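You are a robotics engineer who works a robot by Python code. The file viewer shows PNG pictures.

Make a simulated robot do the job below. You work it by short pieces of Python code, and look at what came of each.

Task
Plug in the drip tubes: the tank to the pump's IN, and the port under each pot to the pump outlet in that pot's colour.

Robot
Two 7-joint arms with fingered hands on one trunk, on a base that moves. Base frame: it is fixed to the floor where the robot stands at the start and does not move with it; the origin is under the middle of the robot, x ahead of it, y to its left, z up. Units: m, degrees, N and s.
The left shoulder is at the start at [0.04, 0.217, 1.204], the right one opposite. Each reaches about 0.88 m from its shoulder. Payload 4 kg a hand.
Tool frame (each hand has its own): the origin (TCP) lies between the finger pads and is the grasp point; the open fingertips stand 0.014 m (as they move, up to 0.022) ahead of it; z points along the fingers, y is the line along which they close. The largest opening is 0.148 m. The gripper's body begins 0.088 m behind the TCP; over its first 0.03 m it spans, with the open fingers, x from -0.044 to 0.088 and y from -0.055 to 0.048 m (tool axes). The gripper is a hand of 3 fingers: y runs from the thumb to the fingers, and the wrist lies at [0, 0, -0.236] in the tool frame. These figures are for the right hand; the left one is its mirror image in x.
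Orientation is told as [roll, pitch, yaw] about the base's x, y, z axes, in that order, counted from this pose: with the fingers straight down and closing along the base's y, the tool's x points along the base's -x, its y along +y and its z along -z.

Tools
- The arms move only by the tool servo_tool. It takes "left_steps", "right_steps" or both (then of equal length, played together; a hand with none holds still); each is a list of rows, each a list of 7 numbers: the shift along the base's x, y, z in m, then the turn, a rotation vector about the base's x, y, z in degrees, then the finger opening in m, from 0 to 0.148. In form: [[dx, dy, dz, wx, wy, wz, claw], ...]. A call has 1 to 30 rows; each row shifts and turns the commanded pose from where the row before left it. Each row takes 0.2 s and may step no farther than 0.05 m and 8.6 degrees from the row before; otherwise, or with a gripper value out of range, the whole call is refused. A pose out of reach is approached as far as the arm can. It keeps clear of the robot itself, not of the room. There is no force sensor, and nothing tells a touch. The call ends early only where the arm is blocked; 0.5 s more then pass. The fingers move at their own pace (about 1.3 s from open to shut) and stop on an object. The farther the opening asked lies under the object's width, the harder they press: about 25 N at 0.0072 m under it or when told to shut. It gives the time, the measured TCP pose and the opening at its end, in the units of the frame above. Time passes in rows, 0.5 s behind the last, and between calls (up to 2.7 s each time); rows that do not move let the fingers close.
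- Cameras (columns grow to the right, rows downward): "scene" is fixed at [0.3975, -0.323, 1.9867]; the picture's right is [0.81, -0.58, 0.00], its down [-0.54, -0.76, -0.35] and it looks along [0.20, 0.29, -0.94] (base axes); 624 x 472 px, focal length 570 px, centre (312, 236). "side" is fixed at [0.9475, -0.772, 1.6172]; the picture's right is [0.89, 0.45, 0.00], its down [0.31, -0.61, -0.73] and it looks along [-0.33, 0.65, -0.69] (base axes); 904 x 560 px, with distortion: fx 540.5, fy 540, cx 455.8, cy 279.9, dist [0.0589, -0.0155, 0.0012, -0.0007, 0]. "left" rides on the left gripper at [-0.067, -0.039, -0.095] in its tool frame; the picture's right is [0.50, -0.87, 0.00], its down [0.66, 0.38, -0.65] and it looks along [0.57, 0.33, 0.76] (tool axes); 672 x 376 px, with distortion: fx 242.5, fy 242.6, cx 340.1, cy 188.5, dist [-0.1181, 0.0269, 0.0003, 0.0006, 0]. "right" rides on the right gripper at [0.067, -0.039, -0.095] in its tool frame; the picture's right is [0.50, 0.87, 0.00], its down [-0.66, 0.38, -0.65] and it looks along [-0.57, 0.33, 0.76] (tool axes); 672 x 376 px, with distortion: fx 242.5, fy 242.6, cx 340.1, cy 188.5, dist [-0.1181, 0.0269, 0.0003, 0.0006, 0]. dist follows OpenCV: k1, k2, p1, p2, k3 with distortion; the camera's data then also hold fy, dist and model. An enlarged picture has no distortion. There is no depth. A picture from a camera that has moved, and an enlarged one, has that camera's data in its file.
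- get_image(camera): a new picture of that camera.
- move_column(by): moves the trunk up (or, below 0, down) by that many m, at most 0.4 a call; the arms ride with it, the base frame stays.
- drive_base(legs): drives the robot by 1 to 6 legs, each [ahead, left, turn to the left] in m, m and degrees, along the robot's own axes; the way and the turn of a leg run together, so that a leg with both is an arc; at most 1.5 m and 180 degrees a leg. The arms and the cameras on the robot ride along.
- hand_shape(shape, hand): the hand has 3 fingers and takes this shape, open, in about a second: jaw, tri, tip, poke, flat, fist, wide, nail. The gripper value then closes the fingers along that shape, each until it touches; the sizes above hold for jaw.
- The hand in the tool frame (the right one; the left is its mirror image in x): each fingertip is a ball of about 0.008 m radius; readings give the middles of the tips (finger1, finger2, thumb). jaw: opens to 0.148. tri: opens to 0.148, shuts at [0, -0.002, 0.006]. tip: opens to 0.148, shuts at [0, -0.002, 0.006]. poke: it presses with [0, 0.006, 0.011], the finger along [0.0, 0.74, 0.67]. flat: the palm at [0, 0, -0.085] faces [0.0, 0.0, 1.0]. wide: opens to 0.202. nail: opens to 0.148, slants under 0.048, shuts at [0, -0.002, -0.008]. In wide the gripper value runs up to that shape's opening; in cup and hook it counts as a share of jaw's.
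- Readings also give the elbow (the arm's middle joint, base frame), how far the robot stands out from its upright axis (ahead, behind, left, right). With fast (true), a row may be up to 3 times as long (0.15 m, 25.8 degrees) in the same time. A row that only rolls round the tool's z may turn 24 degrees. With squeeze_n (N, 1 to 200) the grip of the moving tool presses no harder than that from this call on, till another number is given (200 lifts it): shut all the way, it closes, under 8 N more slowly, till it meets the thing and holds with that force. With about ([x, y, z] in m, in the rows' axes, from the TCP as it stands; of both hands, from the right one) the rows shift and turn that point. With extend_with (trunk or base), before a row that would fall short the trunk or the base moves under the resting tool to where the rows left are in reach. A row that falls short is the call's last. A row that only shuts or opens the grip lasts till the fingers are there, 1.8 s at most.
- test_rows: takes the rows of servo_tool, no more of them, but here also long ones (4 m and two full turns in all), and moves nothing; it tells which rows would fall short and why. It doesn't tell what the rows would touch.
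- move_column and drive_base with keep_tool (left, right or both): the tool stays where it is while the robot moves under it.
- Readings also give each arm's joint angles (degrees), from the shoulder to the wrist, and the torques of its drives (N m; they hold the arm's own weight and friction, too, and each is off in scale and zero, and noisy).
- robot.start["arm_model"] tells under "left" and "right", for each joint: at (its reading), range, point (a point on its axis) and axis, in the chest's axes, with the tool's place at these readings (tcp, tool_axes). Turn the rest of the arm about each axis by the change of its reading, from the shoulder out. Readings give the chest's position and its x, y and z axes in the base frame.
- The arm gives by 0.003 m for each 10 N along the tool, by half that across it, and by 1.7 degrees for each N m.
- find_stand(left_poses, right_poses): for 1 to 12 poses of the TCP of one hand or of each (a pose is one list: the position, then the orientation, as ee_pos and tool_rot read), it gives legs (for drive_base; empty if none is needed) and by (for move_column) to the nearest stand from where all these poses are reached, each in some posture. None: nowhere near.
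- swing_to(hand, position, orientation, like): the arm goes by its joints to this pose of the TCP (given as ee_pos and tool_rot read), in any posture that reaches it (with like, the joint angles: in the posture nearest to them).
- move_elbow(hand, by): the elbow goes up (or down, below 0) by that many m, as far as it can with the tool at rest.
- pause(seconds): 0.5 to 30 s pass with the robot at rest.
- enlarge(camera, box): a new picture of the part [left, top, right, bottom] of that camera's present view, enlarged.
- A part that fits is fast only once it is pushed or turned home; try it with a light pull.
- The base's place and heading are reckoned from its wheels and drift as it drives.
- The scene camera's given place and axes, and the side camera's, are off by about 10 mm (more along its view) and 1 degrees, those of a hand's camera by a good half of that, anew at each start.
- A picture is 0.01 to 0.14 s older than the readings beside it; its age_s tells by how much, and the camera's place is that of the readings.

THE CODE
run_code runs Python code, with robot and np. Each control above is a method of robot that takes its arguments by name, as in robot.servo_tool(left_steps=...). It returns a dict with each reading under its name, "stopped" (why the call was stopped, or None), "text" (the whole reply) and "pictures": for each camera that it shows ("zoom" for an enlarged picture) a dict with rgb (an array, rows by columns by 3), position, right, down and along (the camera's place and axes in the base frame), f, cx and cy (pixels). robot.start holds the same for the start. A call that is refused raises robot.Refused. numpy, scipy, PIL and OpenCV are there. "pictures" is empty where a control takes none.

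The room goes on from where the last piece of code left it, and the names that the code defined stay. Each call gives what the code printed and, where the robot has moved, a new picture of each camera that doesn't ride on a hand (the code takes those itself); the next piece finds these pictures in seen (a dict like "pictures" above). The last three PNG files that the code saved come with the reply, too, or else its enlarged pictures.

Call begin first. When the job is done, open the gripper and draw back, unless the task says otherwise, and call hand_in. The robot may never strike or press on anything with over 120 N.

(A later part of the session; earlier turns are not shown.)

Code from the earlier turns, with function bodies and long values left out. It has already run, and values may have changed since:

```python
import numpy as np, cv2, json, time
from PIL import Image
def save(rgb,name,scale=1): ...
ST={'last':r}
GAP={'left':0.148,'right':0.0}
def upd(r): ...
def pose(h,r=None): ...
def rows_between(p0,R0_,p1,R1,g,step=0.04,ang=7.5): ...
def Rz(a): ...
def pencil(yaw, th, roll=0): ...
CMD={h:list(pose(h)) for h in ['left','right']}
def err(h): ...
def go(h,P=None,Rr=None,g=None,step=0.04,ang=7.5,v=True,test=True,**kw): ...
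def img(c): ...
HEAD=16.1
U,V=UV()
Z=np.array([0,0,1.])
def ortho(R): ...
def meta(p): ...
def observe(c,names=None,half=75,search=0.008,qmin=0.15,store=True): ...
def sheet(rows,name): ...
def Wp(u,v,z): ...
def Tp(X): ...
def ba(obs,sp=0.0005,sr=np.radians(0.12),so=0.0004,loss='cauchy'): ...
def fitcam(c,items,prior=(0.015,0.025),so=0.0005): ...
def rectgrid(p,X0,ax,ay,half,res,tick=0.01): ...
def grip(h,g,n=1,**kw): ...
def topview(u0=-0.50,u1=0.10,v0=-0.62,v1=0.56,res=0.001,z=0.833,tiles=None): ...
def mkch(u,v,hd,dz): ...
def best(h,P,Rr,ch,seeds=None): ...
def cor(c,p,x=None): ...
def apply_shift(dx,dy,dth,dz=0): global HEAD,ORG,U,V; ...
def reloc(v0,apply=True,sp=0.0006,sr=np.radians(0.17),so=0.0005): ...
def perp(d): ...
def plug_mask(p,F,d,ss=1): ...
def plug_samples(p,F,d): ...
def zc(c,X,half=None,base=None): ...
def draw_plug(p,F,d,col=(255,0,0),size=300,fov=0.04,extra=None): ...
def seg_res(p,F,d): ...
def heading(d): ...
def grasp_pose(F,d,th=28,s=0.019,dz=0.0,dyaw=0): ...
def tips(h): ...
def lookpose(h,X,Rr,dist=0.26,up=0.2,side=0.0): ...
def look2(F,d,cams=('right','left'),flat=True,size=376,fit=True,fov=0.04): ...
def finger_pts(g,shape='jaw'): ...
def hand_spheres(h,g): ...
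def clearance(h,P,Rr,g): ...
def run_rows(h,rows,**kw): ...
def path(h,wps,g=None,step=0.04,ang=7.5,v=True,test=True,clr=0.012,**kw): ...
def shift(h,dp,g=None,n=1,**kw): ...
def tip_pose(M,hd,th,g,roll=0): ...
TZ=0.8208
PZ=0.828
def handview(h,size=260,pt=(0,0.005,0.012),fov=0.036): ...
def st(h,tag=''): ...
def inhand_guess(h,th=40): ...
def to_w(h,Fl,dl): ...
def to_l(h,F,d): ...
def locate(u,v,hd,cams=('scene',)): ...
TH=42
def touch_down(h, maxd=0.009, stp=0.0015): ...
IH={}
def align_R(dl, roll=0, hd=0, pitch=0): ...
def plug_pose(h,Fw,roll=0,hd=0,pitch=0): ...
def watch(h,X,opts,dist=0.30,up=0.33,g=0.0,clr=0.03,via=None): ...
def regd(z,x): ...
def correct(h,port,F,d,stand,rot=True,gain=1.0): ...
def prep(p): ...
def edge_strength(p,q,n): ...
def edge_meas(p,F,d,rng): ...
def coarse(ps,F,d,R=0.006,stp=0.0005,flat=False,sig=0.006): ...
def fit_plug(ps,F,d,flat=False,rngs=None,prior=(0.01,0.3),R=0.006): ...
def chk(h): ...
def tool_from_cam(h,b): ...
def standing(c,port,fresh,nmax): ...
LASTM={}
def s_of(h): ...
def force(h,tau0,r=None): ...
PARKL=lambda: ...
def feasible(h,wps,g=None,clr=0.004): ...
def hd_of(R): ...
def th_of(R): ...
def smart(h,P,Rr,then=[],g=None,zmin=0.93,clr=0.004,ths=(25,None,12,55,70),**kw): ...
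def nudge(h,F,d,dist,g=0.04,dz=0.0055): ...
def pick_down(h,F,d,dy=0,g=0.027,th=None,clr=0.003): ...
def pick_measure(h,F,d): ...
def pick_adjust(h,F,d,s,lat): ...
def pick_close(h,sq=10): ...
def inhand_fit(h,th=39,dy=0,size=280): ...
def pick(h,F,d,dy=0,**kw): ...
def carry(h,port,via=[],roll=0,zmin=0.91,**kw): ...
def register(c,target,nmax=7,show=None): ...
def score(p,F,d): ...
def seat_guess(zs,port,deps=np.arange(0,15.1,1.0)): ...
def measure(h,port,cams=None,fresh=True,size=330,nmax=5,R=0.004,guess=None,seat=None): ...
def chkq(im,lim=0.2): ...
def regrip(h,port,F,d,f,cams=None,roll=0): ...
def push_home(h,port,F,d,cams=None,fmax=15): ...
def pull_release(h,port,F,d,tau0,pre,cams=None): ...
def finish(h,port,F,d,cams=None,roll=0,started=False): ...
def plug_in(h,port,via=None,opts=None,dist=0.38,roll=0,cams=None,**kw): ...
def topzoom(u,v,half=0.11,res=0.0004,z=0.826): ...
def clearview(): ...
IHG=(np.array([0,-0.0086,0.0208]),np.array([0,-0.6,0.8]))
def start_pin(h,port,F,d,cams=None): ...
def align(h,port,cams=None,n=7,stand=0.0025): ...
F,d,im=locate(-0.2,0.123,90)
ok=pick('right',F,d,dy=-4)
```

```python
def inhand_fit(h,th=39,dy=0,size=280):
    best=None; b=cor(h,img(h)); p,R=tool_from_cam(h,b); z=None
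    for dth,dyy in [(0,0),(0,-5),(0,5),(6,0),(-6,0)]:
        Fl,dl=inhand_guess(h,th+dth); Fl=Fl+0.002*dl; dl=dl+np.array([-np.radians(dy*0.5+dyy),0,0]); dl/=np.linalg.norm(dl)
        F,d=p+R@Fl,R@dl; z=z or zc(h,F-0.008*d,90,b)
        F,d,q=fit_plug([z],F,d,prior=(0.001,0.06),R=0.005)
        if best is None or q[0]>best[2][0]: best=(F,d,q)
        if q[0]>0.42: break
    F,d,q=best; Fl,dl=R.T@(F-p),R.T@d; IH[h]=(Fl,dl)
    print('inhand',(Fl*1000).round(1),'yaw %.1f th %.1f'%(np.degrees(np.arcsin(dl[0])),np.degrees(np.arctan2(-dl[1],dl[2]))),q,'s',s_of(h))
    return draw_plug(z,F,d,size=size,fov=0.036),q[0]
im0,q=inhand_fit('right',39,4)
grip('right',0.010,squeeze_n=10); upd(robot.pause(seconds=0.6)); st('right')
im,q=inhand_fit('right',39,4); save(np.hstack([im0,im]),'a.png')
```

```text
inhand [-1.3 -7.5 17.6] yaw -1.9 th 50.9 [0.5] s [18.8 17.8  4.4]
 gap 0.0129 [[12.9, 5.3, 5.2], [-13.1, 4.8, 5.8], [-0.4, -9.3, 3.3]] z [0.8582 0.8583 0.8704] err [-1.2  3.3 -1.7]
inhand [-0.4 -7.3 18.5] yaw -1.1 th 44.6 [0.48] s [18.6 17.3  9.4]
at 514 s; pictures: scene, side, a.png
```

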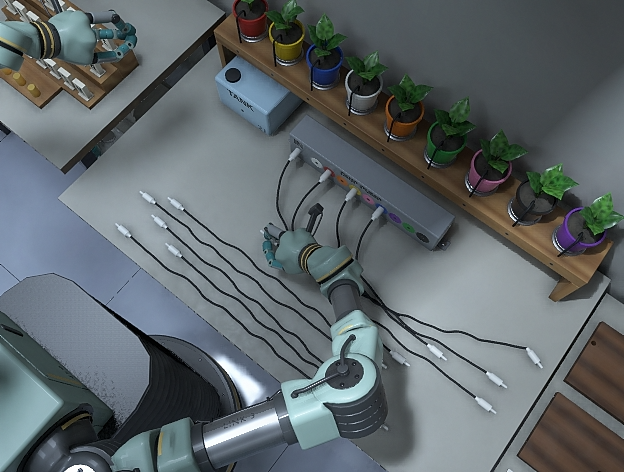

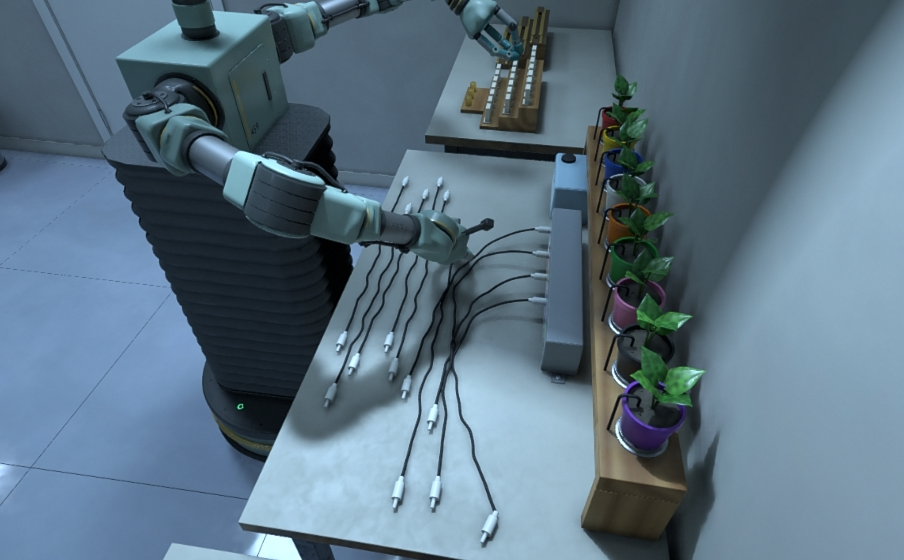

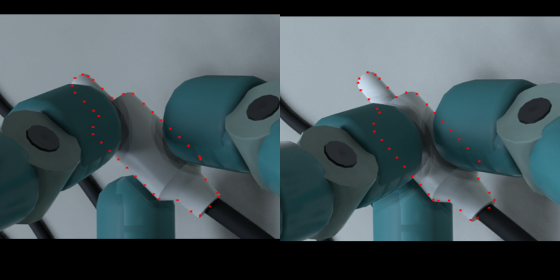

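```python
p,R=CMD['right']
plug_in('right','p_white',via=[(p+0.02*Z+0.06*V,R),(p+0.025*Z+0.12*V+0.02*U,R)])
```

```text
right at [-0.0402  0.1417  0.8676] err [-1.5 -0.3  0.5] [-0.1  0.2  0.3] q [  97   11 -126   84   63  -62  -61]
 gap 0.0097 [[11.2, 6.9, 5.4], [-11.8, 5.5, 5.6], [-0.5, -13.3, 5.1]] z [0.8589 0.8598 0.8734] err [-1.5 -0.3  0.5]
try -55 15 40 [-0.145  0.325  0.972] cam [-0.187  0.259  0.206] 0.062 table2
left at [-0.1471  0.3227  0.9695] err [-1.3 -2.4 -2. ] [ 0.  -0.1  0.2] q [  62   55  -79  113   13  -15 -154]
>> tip [-6.3 -2.4 -5.1] yaw -2.0 pitch 3.3 [0.08 0.07 0.16] IH [ 1.7 -7.7 22.3] [ 0.02 -0.74  0.67]
Traceback (most recent call last):
  File "code73", line 3, in <module>
    plug_in('right','p_white',via=[(p+0.02*Z+0.06*V,R),(p+0.025*Z+0.12*V+0.02*U,R)])
    ~~~~~~~^^^^^^^^^^^^^^^^^^^^^^^^^^^^^^^^^^^^^^^^^^^^^^^^^^^^^^^^^^^^^^^^^^^^^^^^^
  File "code67", line 8, in plug_in
    F,d,im=align(h,port,cams); save(im,'a.png')
           ~~~~~^^^^^^^^^^^^^
  File "code70", line 17, in align
    if sorted(q)[-2]<0.2 or (i and np.hypot(off[1],off[2])>3.5): save(np.vstack(ims[-2:]),'a.png'); raise RuntimeError('doubtful fit')
                                                                                                    ^^^^^^^^^^^^^^^^^^^^^^^^^^^^^^^^^^
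RuntimeError: doubtful fit
at 525 s; pictures: scene, side, a.png
```

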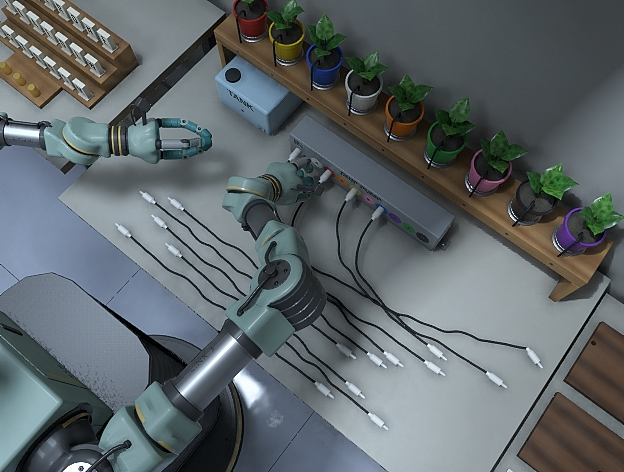

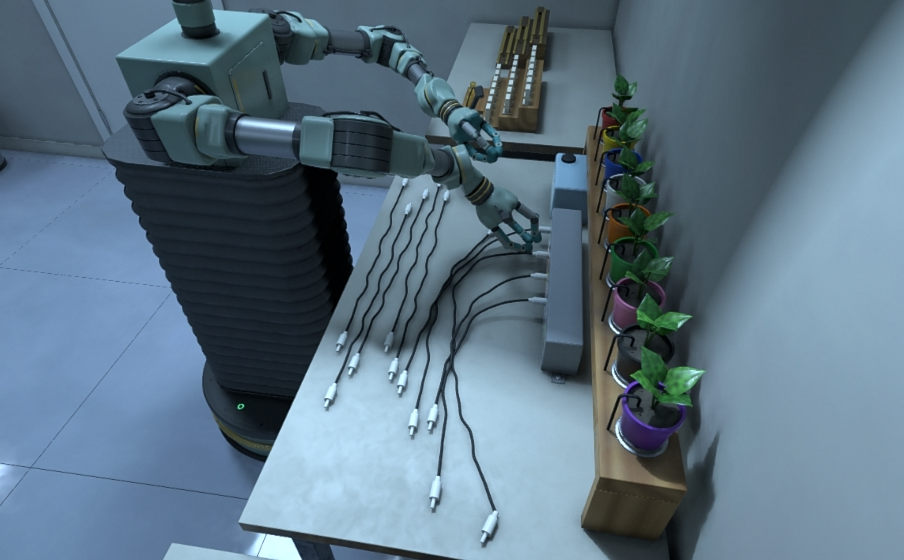

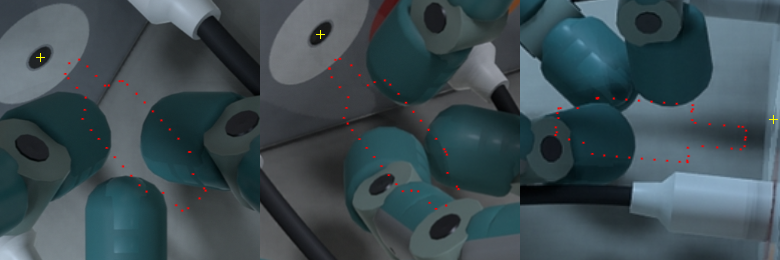

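```python
MISHAP=['tube 4 plug slipped from the fingers a few cm above the table on the way to white']
shift('right',-0.015*U+0.04*Z,n=3); clearview(); save(np.hstack([topzoom(-0.13,0.16),topzoom(-0.2,-0.05)]),'b.png')
```

```text
at 535 s; pictures: scene, side, b.png
```

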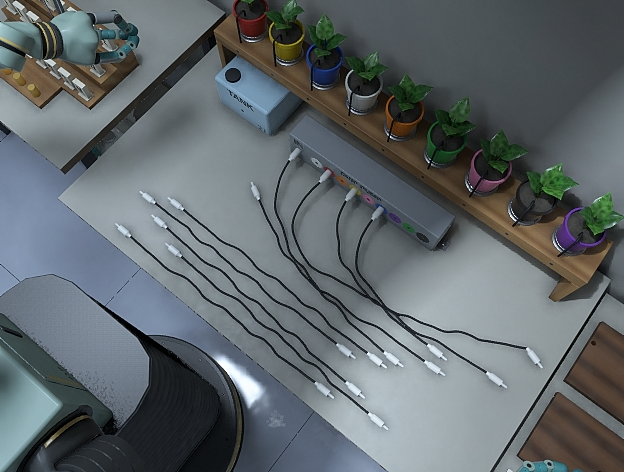

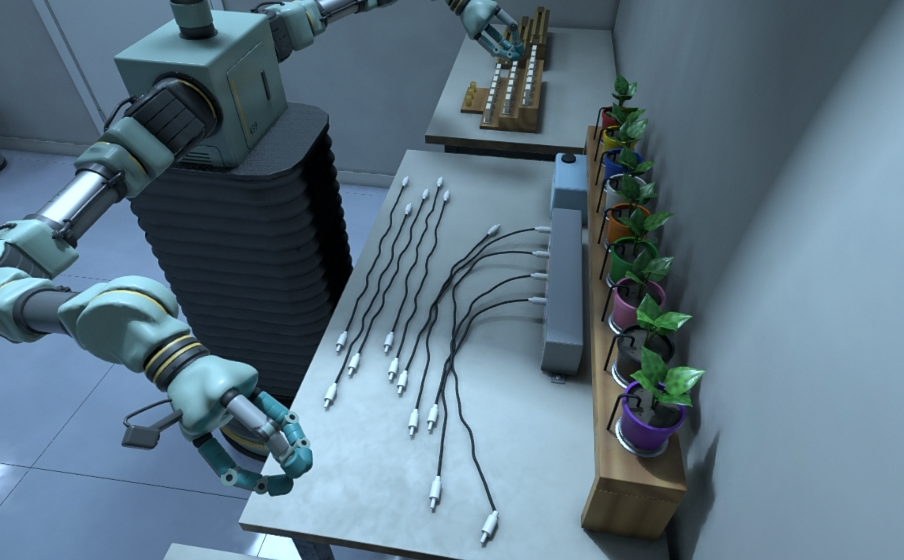

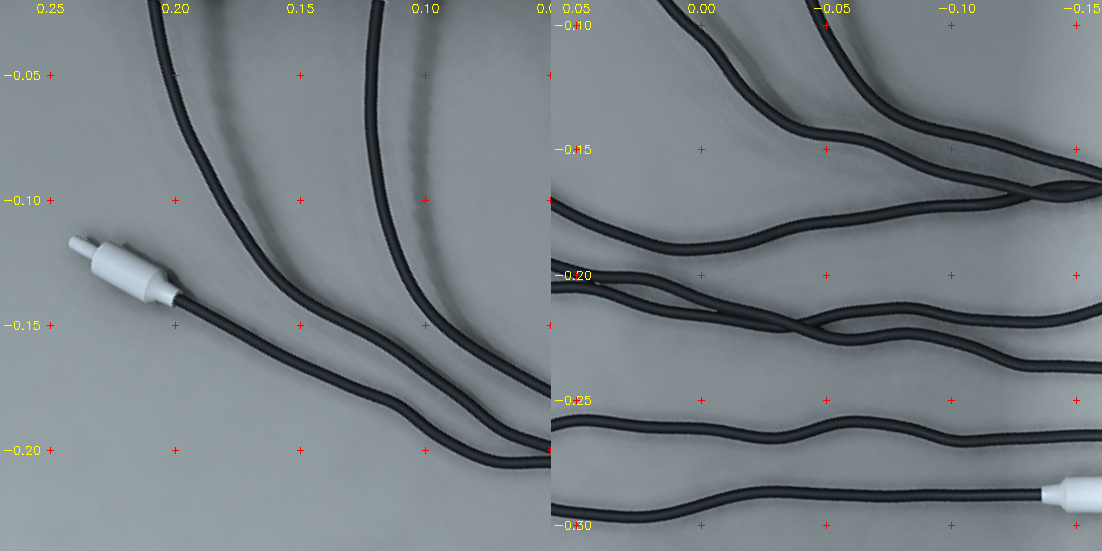

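```python
def pick_close(h,sq=10):
    shift(h,-0.0014*Z,g=0.021,squeeze_n=sq)
    shift(h,-0.001*Z,g=0.013,squeeze_n=sq); st(h,'0.013'); grip(h,0.0,squeeze_n=sq); upd(robot.pause(seconds=0.5)); st(h,'shut')
    shift(h,0.012*Z,n=4); shift(h,0.015*Z,n=2); st(h,'up')
def pick(h,F,d,dy=0,**kw):
    F,d,s,lat,im=pick_down(h,F,d,dy,**kw); ims=[im]
    F,d,s,lat,im=pick_adjust(h,F,d,s,lat); ims+=[im] if im is not None else []
    pick_close(h); im,q=inhand_fit(h,(kw.get('th') or TH)-3,-dy); ims.append(im); save(np.hstack(ims),'c.png')
    t=np.array(ST['last'][h+'_fingertips'])
    return abs(t[0,0]-t[1,0])>0.023 and q>0.3
F,d,im=locate(-0.122,0.231,60)
smart('right',Wp(-0.14,-0.05,1.02),pencil(HEAD+15,25),v=False,ths=(None,25))
ok=pick('right',F,d,dy=-9); print(ok)
upd(robot.pause(seconds=4)); st('right'); im,q=inhand_fit('right',39,9)
```

```text
plug [-0.1235  0.2282  0.828 ] hd 61.3 [0.67]
right at [-0.1319  0.2136  0.8442] err [-1.4  2.6 -1.6] [ 0.1 -0.3 -0.3] q [  97   20 -132   95   21  -17  -86]
ez [-2.5 -1.4  1.5]
s 18.8 lat -2.9 dyaw 9.4 q [0.5] tipz [0.8295 0.8297]
s 24.4 lat -1.1 dyaw 9.8 q [0.42] tipz [0.829  0.8293]
0.013 gap 0.016 [[12.3, 4.3, 5.2], [-12.6, 3.6, 3.8], [0.3, -8.3, 2.3]] z [0.8309 0.8322 0.8422] err [-1.5 -0.1  0.6]
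shut gap 0.0132 [[11.8, 4.2, 5.5], [-12.1, 2.5, 5.6], [0.4, -8.5, 3.3]] z [0.8306 0.8318 0.8415] err [-1.8 -0.8  0.5]
up gap 0.0118 [[11.2, 2.2, 4.2], [-11.7, 3.2, 5.1], [0.3, -7.7, 2.3]] z [0.8592 0.8578 0.8678] err [-0.6  1.4 -0.3]
inhand [ -0.5 -10.   21.7] yaw 2.2 th 45.8 [0.46] s [20.5 21.4 15.1]
False
 gap 0.0106 [[10.6, 3.3, 4.3], [-11.7, 3.2, 5.1], [0.0, -5.6, 1.7]] z [0.8584 0.8579 0.8667] err [-0.3  1.3 -0.2]
inhand [-0.7 -9.9 22. ] yaw 2.1 th 46.0 [0.47] s [21.3 21.6 17.2]
at 558 s; pictures: scene, side, c.png
```

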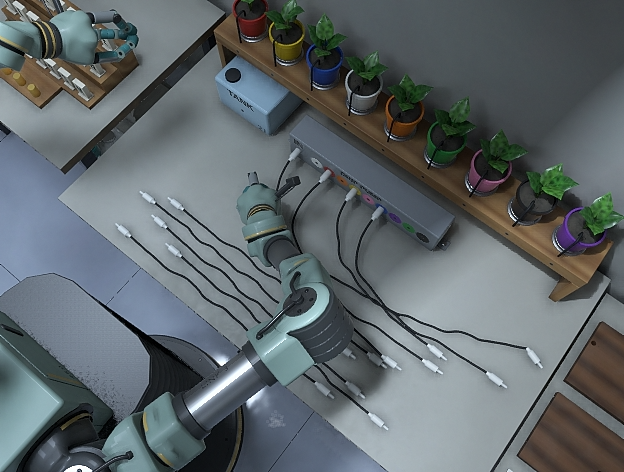

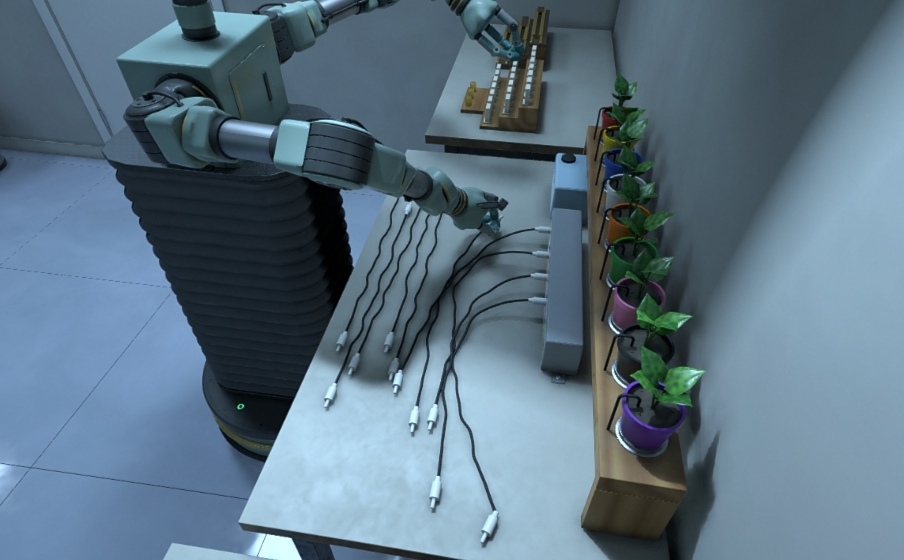

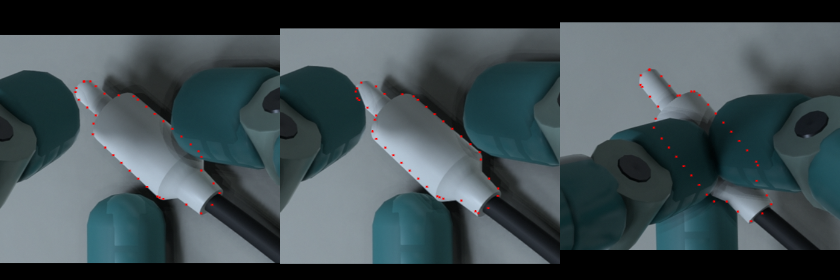

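```python
SG=0.0205
def touch_down(h,maxd=0.014,stp=0.0015,fz=5):
    tau0=ST['last'][h+'_joint torques']; out=[]
    for i in range(int(maxd/stp)):
        shift(h,-stp*Z); f=force(h,tau0); out.append((round(float(tips(h)[:2,2].mean()),4),float(f[2])))
        if f[2]<-fz and (tips(h)[:2,2].mean()<TZ+0.0125 or f[2]<-9): break
    return out
def pick_down(h,F,d,dy=0,g=0.026,th=None,clr=0.003,up=0.05):
    P,Rr=tip_pose(np.r_[(F-SG*d)[:2],TZ+0.008],heading(d)+dy,th or TH,g)
    smart(h,P+up*Z,Rr,then=[(P+0.006*Z,Rr)],g=g,clr=min(clr,0.002),v=False,ths=(None,) if np.linalg.norm(CMD[h][0]-P)<0.08 else (25,None,12,55,70))
    e=err(h)[0]/1000; e[2]=0
    go(h,P+0.006*Z-0.7*e,Rr,clr=min(clr,0.002),step=0.015)
    shift(h,-0.002*Z)
    print('touch',touch_down(h))
    return pick_measure(h,F,d)
def pick_adjust(h,F,d,s,lat):
    if s<0.017 or s>0.022 or abs(lat)>0.003:
        dp=0.7*((s-0.0195)*d+lat*np.cross(Z,d))
        run_rows(h,[[0,0,0.006,0,0,0,GAP[h]],list(map(float,np.r_[dp,0,0,0,GAP[h]])),[0,0,0,0,0,0,GAP[h]],[0,0,-0.003,0,0,0,GAP[h]],[0,0,-0.003,0,0,0,GAP[h]]])
        return pick_measure(h,F,d)
    return F,d,s,lat,None
def pick_close(h,sq=10):
    shift(h,-0.0016*Z,g=0.021,squeeze_n=sq)
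    shift(h,-0.001*Z,g=0.013,squeeze_n=sq); st(h,'0.013'); grip(h,0.0,squeeze_n=sq); upd(robot.pause(seconds=0.5))
    shift(h,0.012*Z,n=4); shift(h,0.015*Z,n=2); st(h,'up')
def put_down(h):
    t=tips(h)[:2,2].mean(); shift(h,(TZ+0.0115-t)*Z,n=4); grip(h,0.028); shift(h,0.02*Z,n=2)
    p,R=pose(h); F=p+R@IH[h][0]; d=R@IH[h][1]; d[2]=0; F[2]=PZ; return F,d/np.linalg.norm(d)
F,d=put_down('right'); shift('right',-0.07*d+0.04*Z,n=3)
t=Tp(F); F,d,im=locate(t[0],t[1],heading(d)-HEAD)
ok=pick('right',F,d,dy=-4); print(ok)
upd(robot.pause(seconds=4)); st('right')
```

```text
plug [-0.1231  0.2255  0.828 ] hd 51.1 [0.14]
right at [-0.1346  0.2135  0.846 ] err [-2.1  3.1 -0.6] [-0.1 -0.3 -0.1] q [  97   20 -131   98   26  -26  -83]
touch [(0.8315, -0.0), (0.8297, 0.4), (0.8284, 0.9), (0.8298, -3.3), (0.8304, -3.9), (0.8302, -7.5)]
s 24.9 lat -2.4 dyaw 9.2 q [0.48] tipz [0.8302 0.8302]
s 24.9 lat -1.6 dyaw 8.8 q [0.47] tipz [0.8292 0.8295]
0.013 gap 0.0182 [[12.8, 2.5, 3.7], [-12.7, 3.9, 4.3], [0.0, -10.6, 2.8]] z [0.8285 0.827  0.8388] err [-0.   1.5 -0.2]
up gap 0.0152 [[13.5, 4.0, 4.5], [-12.6, 3.3, 5.5], [-0.3, -8.7, 2.6]] z [0.8529 0.8526 0.8635] err [-2.8  0.6 -1.2]
inhand [-0.7 -8.9 19.4] yaw -4.5 th 37.1 [0.52] s [20.7 17.5 13.5]
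True
 gap 0.0152 [[13.5, 4.0, 4.5], [-12.6, 3.3, 5.5], [-0.3, -8.7, 2.6]] z [0.8527 0.8524 0.8633] err [-2.6  0.3 -1.4]
at 580 s; pictures: scene, side, c.png
```

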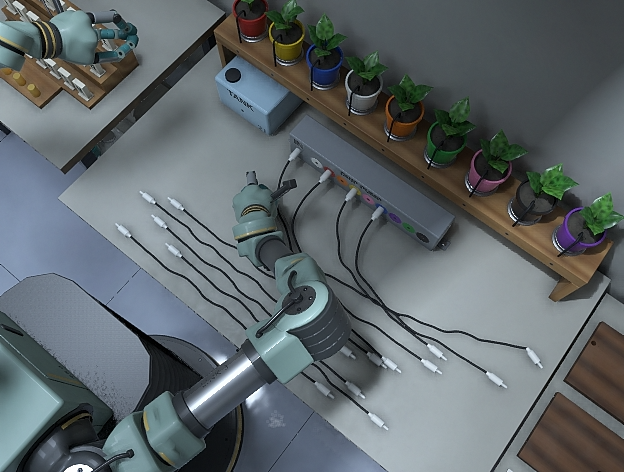

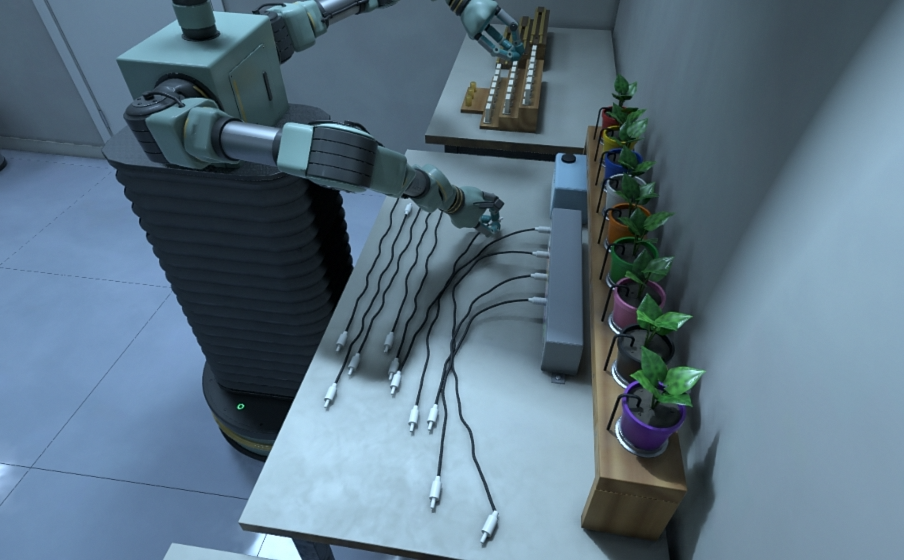

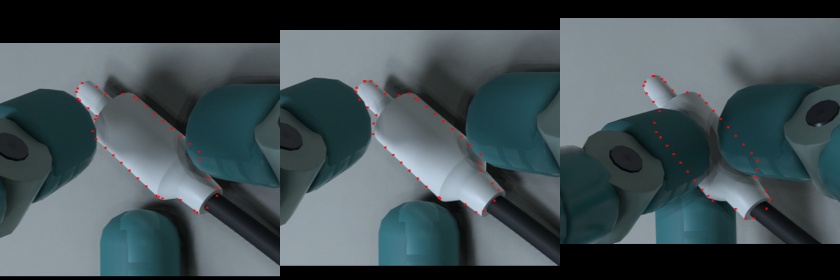

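```python
def pick_adjust(h,F,d,s,lat):
    if s<0.017 or s>0.0228 or abs(lat)>0.003:
        dp=0.8*((s-0.020)*d+lat*np.cross(Z,d)); g=GAP[h]
        run_rows(h,[[0,0,0.010,0,0,0,g],[0,0,0,0,0,0,g],list(map(float,np.r_[dp,0,0,0,g])),[0,0,0,0,0,0,g],[0,0,-0.005,0,0,0,g],[0,0,-0.005,0,0,0,g]])
        return pick_measure(h,F,d)
    return F,d,s,lat,None
def locate(u,v,hd,cams=('scene',),z=None):
    zs=[zc(c,Wp(u,v,PZ)) for c in cams]; best=None
    for dh in (0,8,-8,16,-16):
        F,d,q=fit_plug(zs,Wp(u,v,z or PZ),Rz(hd+dh)@U,flat=True,R=0.008)
        if best is None or q[0]>best[2][0]: best=(F,d,q)
        if q[0]>0.42: break
    F,d,q=best; print('plug',Tp(F),'hd',round(heading(d)-HEAD,1),q); im=np.hstack([draw_plug(z_,F,d,size=260) for z_ in zs])
    if q[0]<0.3: save(im,'a.png'); raise RuntimeError('plug not found')
    return F,d,im
def regrip(h,port,F,d,f,cams=None,roll=0):
    dep=LASTM['off'][0]
    if f[0]>3: shift(h,-min(0.004,0.0005*f[0])*U)
    if GAP[h]<0.02: grip(h,0.027)
    F,d,im=measure(h,port,cams,size=260,seat=(max(0,dep-4),min(14.7,dep+4))); chkq(im,0.3); dep=LASTM['off'][0]
    Rt=pose(h)[1]; p=LASTM['p']
    Rn=align_R(IHG[1],roll); Pn=F-Rn@IHG[0]
    rows=rows_between(p,Rt,Pn,Rn,0.027,0.006,4); run_rows(h,rows+[[0,0,0,0,0,0,0.027]])
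    grip(h,0.011,squeeze_n=12); upd(robot.pause(seconds=0.5)); st(h,'regrip')
    F,d,im=measure(h,port,cams,size=260,seat=(max(0,dep-2.1),min(14.7,dep+2.1))); print('s',s_of(h)); chkq(im)
    return F,d,im
p,R=CMD['right']
plug_in('right','p_white',via=[(p+0.03*Z,R)])
```

```text
right at [-0.0424  0.1457  0.8652] err [-2.   1.4 -0.2] [-0.1 -0.2 -0.2] q [  93   10 -125   86   54  -73  -46]
 gap 0.0133 [[13.2, 3.9, 5.6], [-12.6, 3.3, 5.5], [-0.5, -8.0, 3.2]] z [0.8587 0.8592 0.8697] err [-2.   1.4 -0.2]
try -55 15 40 [-0.145  0.325  0.972] cam [-0.187  0.259  0.206] 0.062 table2
left at [-0.1478  0.3204  0.9708] err [-1.3 -4.9 -0.7] [-0.2  0.2 -0. ] q [  64   55  -81  113   10  -15 -151]
>> tip [-6.7  1.8 -6. ] yaw -0.3 pitch -0.9 [0.28 0.37 0.29] IH [-1.6 -7.  23.4] [-0.07 -0.59  0.81]
>> tip [-0.1 -1.9 -4.7] yaw 2.8 pitch -3.7 [0.1  0.11 0.17] IH [ 1.5 -5.  28.3] [-0.12 -0.53  0.84]
Traceback (most recent call last):
  File "code77", line 29, in <module>
    plug_in('right','p_white',via=[(p+0.03*Z,R)])
    ~~~~~~~^^^^^^^^^^^^^^^^^^^^^^^^^^^^^^^^^^^^^^
  File "code67", line 8, in plug_in
    F,d,im=align(h,port,cams); save(im,'a.png')
           ~~~~~^^^^^^^^^^^^^
  File "code70", line 17, in align
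    if sorted(q)[-2]<0.2 or (i and np.hypot(off[1],off[2])>3.5): save(np.vstack(ims[-2:]),'a.png'); raise RuntimeError('doubtful fit')
                                                                                                    ^^^^^^^^^^^^^^^^^^^^^^^^^^^^^^^^^^
RuntimeError: doubtful fit
at 589 s; pictures: scene, side, a.png
```

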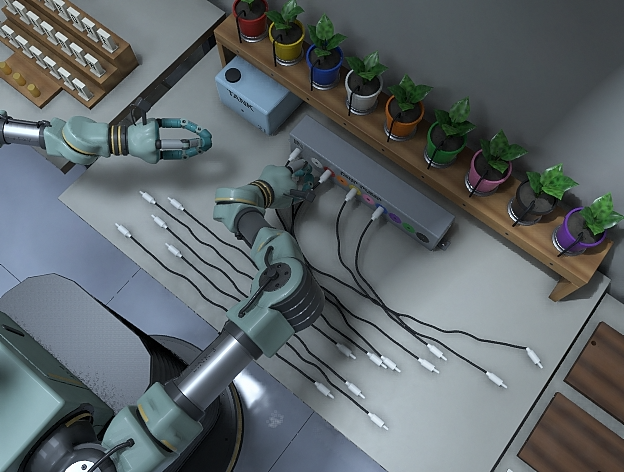

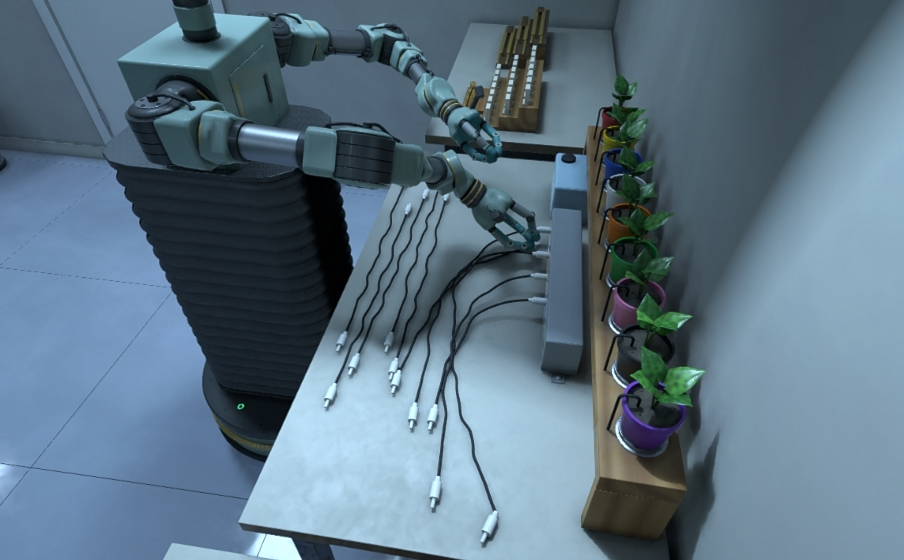

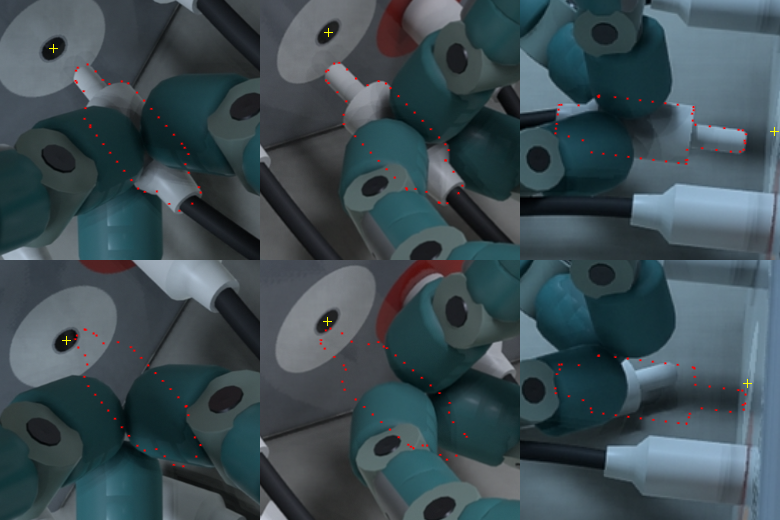

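```python
MISHAP.append('tube 4 plug squeezed out again 3 cm above the table in front of white')
grip('right',0.012); shift('right',-0.012*U+0.04*Z,n=3); clearview(); save(np.hstack([topzoom(-0.08,0.14),topzoom(-0.22,-0.25)]),'b.png')
```

```text
at 600 s; pictures: scene, side, b.png
```

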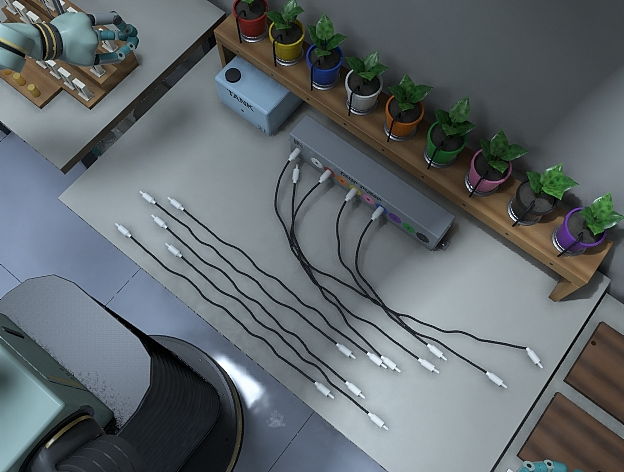

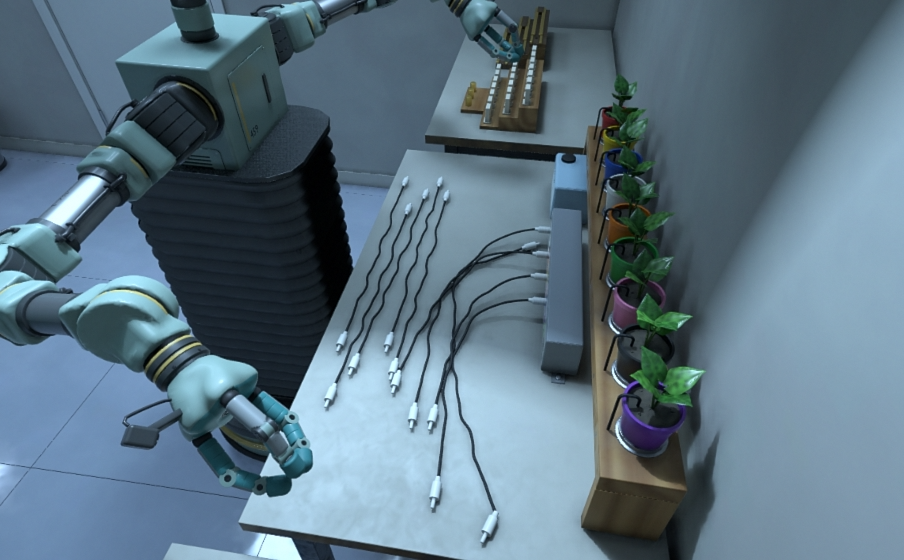

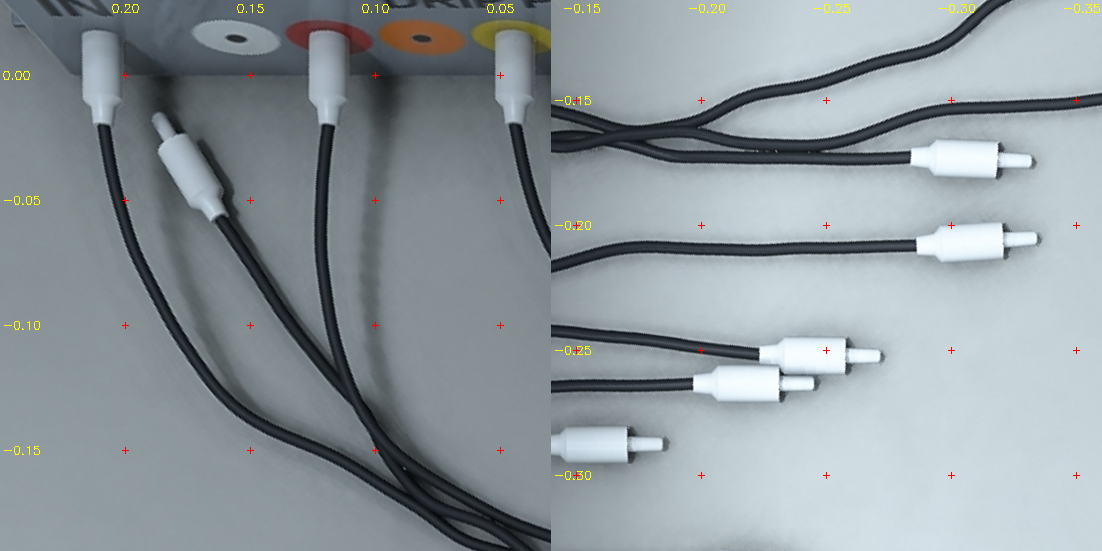

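```python
a=zc('scene',Wp(-0.17,0.07,0.825))['rgb']; b=zc('side',Wp(-0.17,0.07,0.825))['rgb']
def gam(x,g=0.6): return (255*(x/255.)**g).astype(np.uint8)
save(gam(a),'a.png',1.3); save(gam(b),'b.png')
```

```text
at 600 s; pictures: a.png, b.png
```

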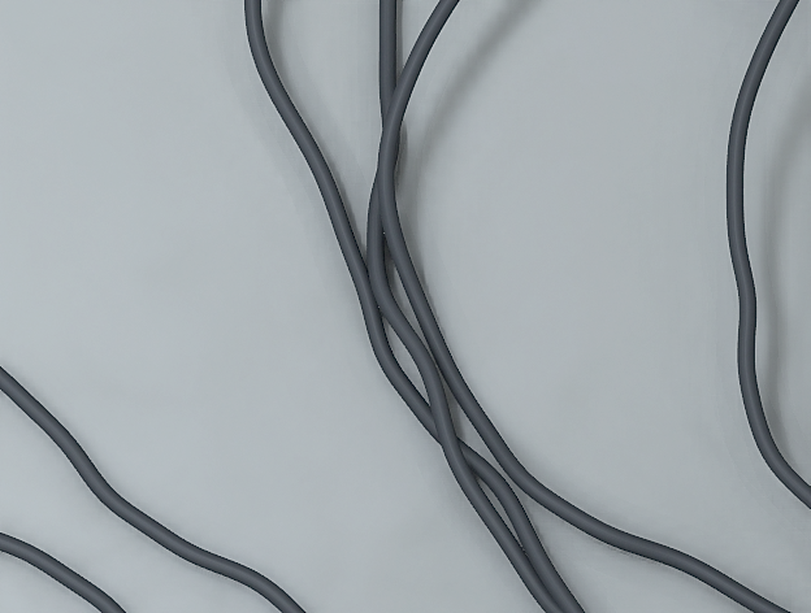

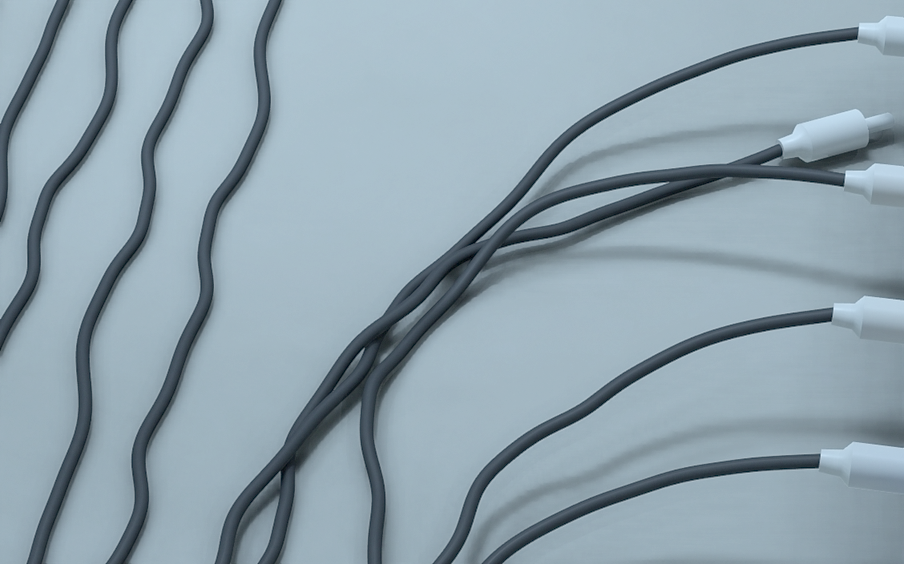

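```python
F,d,im=locate(-0.027,0.181,30)
smart('right',Wp(-0.12,0.05,1.0),pencil(HEAD+5,35),v=False,ths=(None,25))
M=F-0.032*d; M[2]=TZ+0.008
P,Rr=tip_pose(M,HEAD+10,48,0.02)
smart('right',P+0.07*Z-0.015*U,Rr,then=[(P+0.004*Z,Rr)],g=0.02,clr=0.002,ths=(None,))
e=err('right')[0]/1000; e[2]=0; tau0=ST['last']['right_joint torques']
go('right',P+0.04*Z-0.01*U-0.005*V-e,Rr,clr=0.002,step=0.01,v=False)
go('right',P+0.005*Z-e,Rr,clr=0.002,step=0.008); print(force('right',tau0),Tp(tips('right')))
z=zc('side',F); save(np.hstack([cv2.resize(z['rgb'],(603,376)),img('right')['rgb']]),'a.png')
```

```text
plug [-0.0288  0.1792  0.828 ] hd 31.6 [0.61]
right at [-0.0685  0.1654  0.9102] err [-0.8  2.3  0.9] [-0.2 -0.3 -0.2] q [ 100   17 -117   92   68  -63  -76]
right at [-0.0538  0.1612  0.8437] err [-0.7  0.6 -0.6] [-0.2 -0.3 -0.2] q [  91   15 -118   84   60  -58  -77]
[-1.7  0.1 -0.4] [[-0.0536  0.145   0.8328]
 [-0.0577  0.1746  0.8342]
 [-0.036   0.1641  0.8517]]
at 609 s; pictures: scene, side, a.png
```

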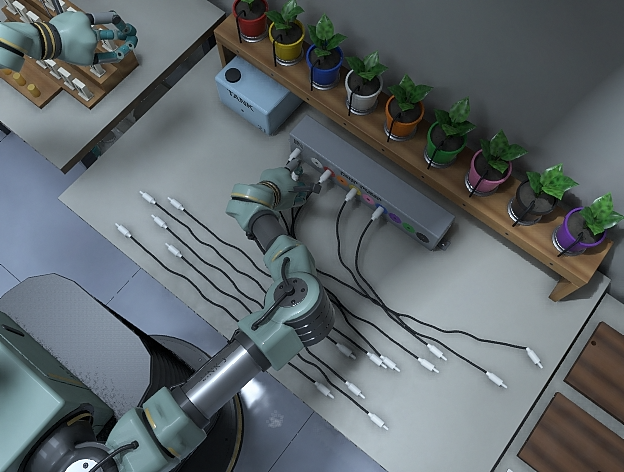

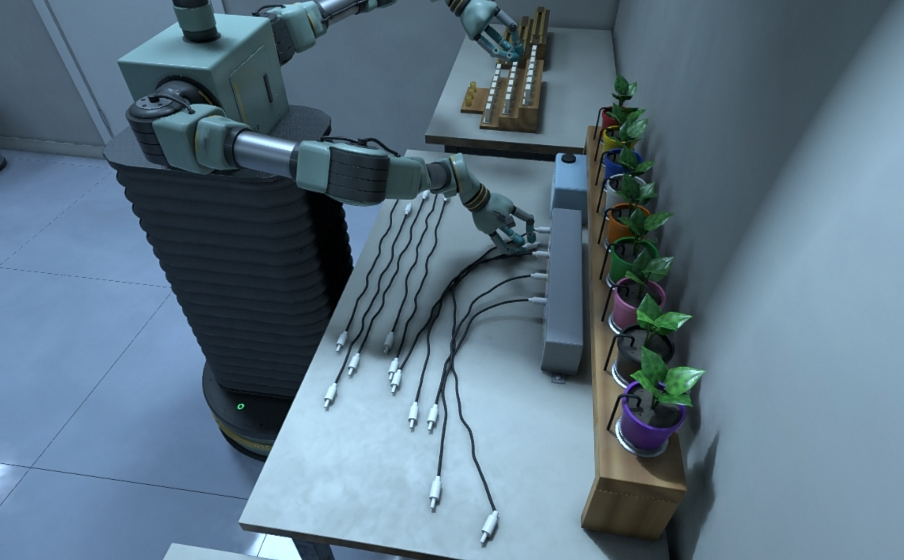

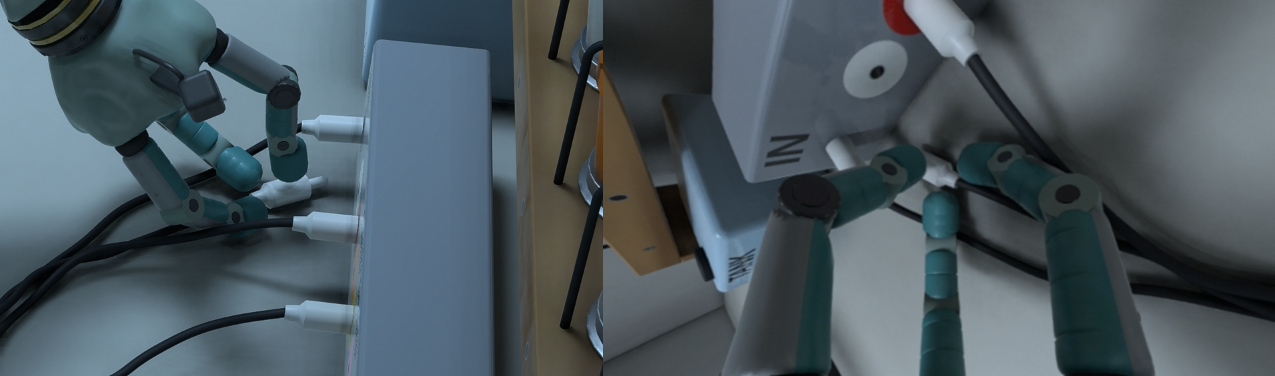

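```python
shift('right',-0.005*Z+0.002*U+0.001*V,n=2); grip('right',0.008,squeeze_n=6); upd(robot.pause(seconds=0.5)); st('right'); a=handview('right',330)
p,R=CMD['right']; go('right',p+0.003*Z-0.011*V-0.006*U,Rz(-16)@R,clr=-0.005,step=0.004,ang=3); st('right'); b=handview('right',330)
grip('right',0.024); shift('right',0.03*Z,n=3); shift('right',-0.07*U+0.05*Z,n=3)
z=zc('side',Wp(-0.05,0.15,PZ)); save(np.hstack([a,b,cv2.resize(z['rgb'],(529,330))]),'a.png'); save(topzoom(-0.07,0.15,0.08),'b.png')
```

```text
gap 0.0085 [[11.0, 4.7, 4.0], [-10.6, 4.3, 4.9], [0.1, -9.9, 5.0]] z [0.8322 0.8317 0.8412] err [-2.7  0.7 -1. ]
right at [-0.0571  0.153   0.841 ] err [-0.5  2.6 -1.3] [-0.2  0.1 -0.2] q [  91   10 -118   82   68  -72  -60]
 gap 0.0077 [[10.9, 6.1, 6.3], [-10.5, 7.1, 6.3], [-0.6, -11.9, 5.9]] z [0.8323 0.8315 0.8446] err [-0.5  2.6 -1.3]
at 617 s; pictures: scene, side, a.png, b.png
```

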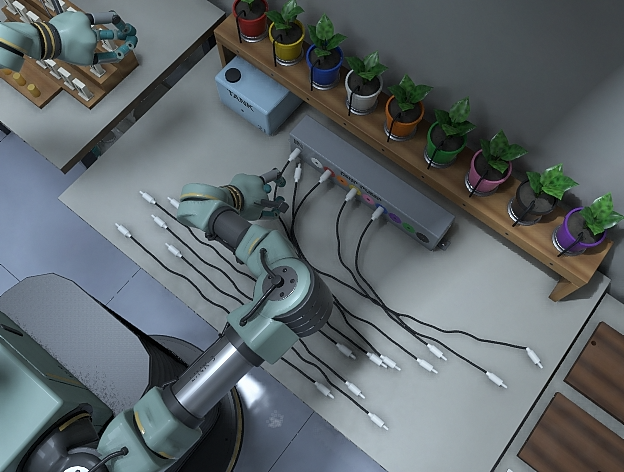

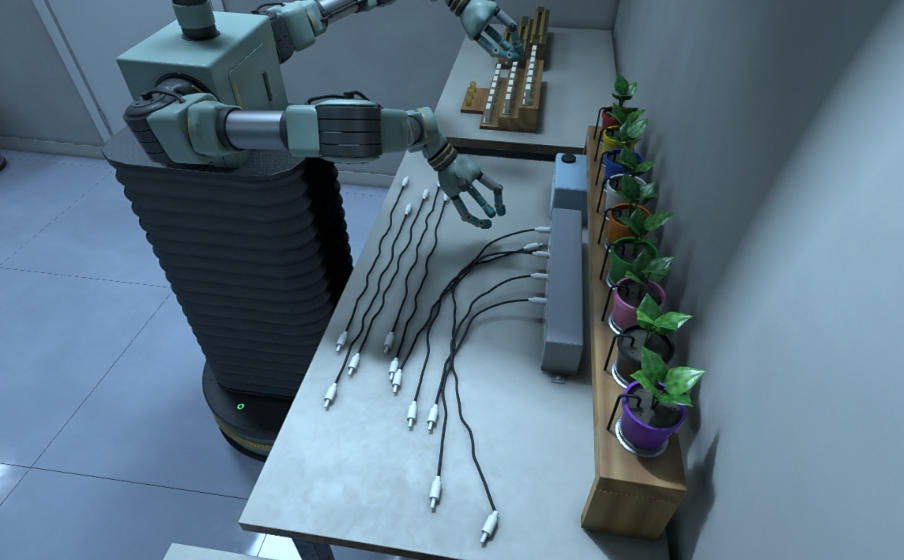

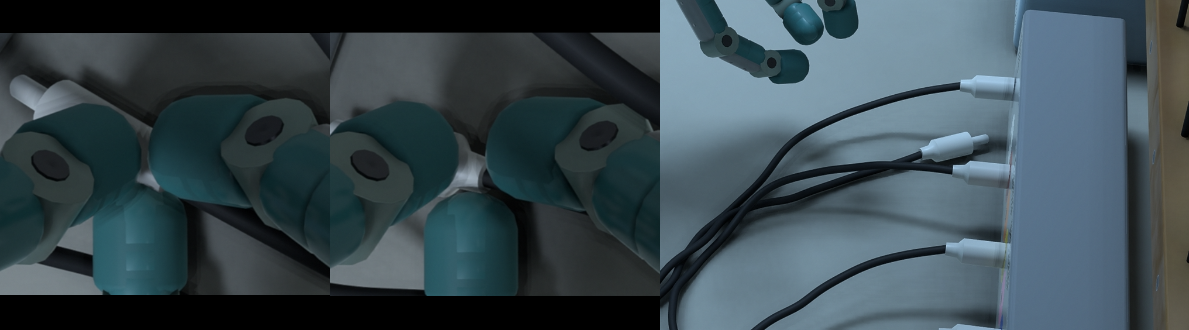

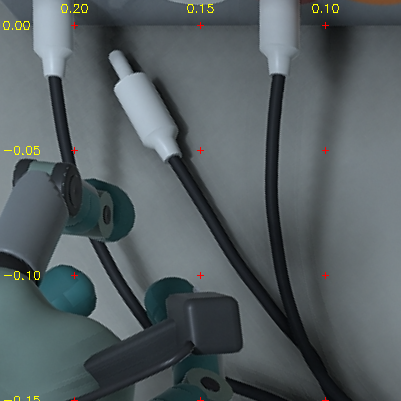

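```python
shift('right',-0.03*U+0.03*Z,n=2)
F,d,im=locate(-0.023,0.178,30)
hd=heading(d)-9; g=0.028
M0=np.r_[(F-0.036*d)[:2],TZ+0.008]-0.002*V; M1=np.r_[(F-0.019*d)[:2],TZ+0.008]
P0,Rr=tip_pose(M0,hd,44,g); P1,_=tip_pose(M1,hd,44,g)
smart('right',P0+0.06*Z-0.012*U-0.005*V,Rr,then=[(P0+0.004*Z,Rr),(P1,Rr)],g=g,clr=-0.002,ths=(None,))
e=err('right')[0]/1000; e[2]=0; tau0=ST['last']['right_joint torques']
go('right',P0+0.004*Z-0.7*e,Rr,clr=0.001,step=0.01,v=False); print(force('right',tau0))
go('right',P1+0.004*Z-0.7*e,Rr,clr=0.001,step=0.005); print(force('right',tau0),Tp(tips('right')))
print('touch',touch_down('right'))
F,d,s,lat,im=pick_measure('right',F,d)
z=zc('side',F); save(np.hstack([cv2.resize(z['rgb'],(603,376)),cv2.resize(im,(376,376))]),'a.png')
```

```text
plug [-0.0242  0.1769  0.828 ] hd 29.4 [0.66]
right at [-0.0658  0.1545  0.8997] err [-1.6  0.6 -1.2] [ 0.1 -0.1 -0.5] q [  95   23 -115   94   56  -53  -86]
[-0.7 -0.2 -2.5]
right at [-0.0385  0.1695  0.8436] err [-2.2  1.  -1.3] [-0.1 -0.1 -0.5] q [  88   18 -115   81   52  -46  -90]
[ 3.8  1.  -0.8] [[-0.0362  0.15    0.8307]
 [-0.0502  0.1868  0.8303]
 [-0.0205  0.1767  0.8556]]
touch [(0.83, 0.3), (0.8309, -1.2), (0.8283, -2.2), (0.8278, -3.7), (0.8278, -4.3), (0.8276, -7.4)]
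s 23.6 lat 1.5 dyaw 12.1 q [0.36] tipz [0.8273 0.8279]
at 627 s; pictures: scene, side, a.png
```

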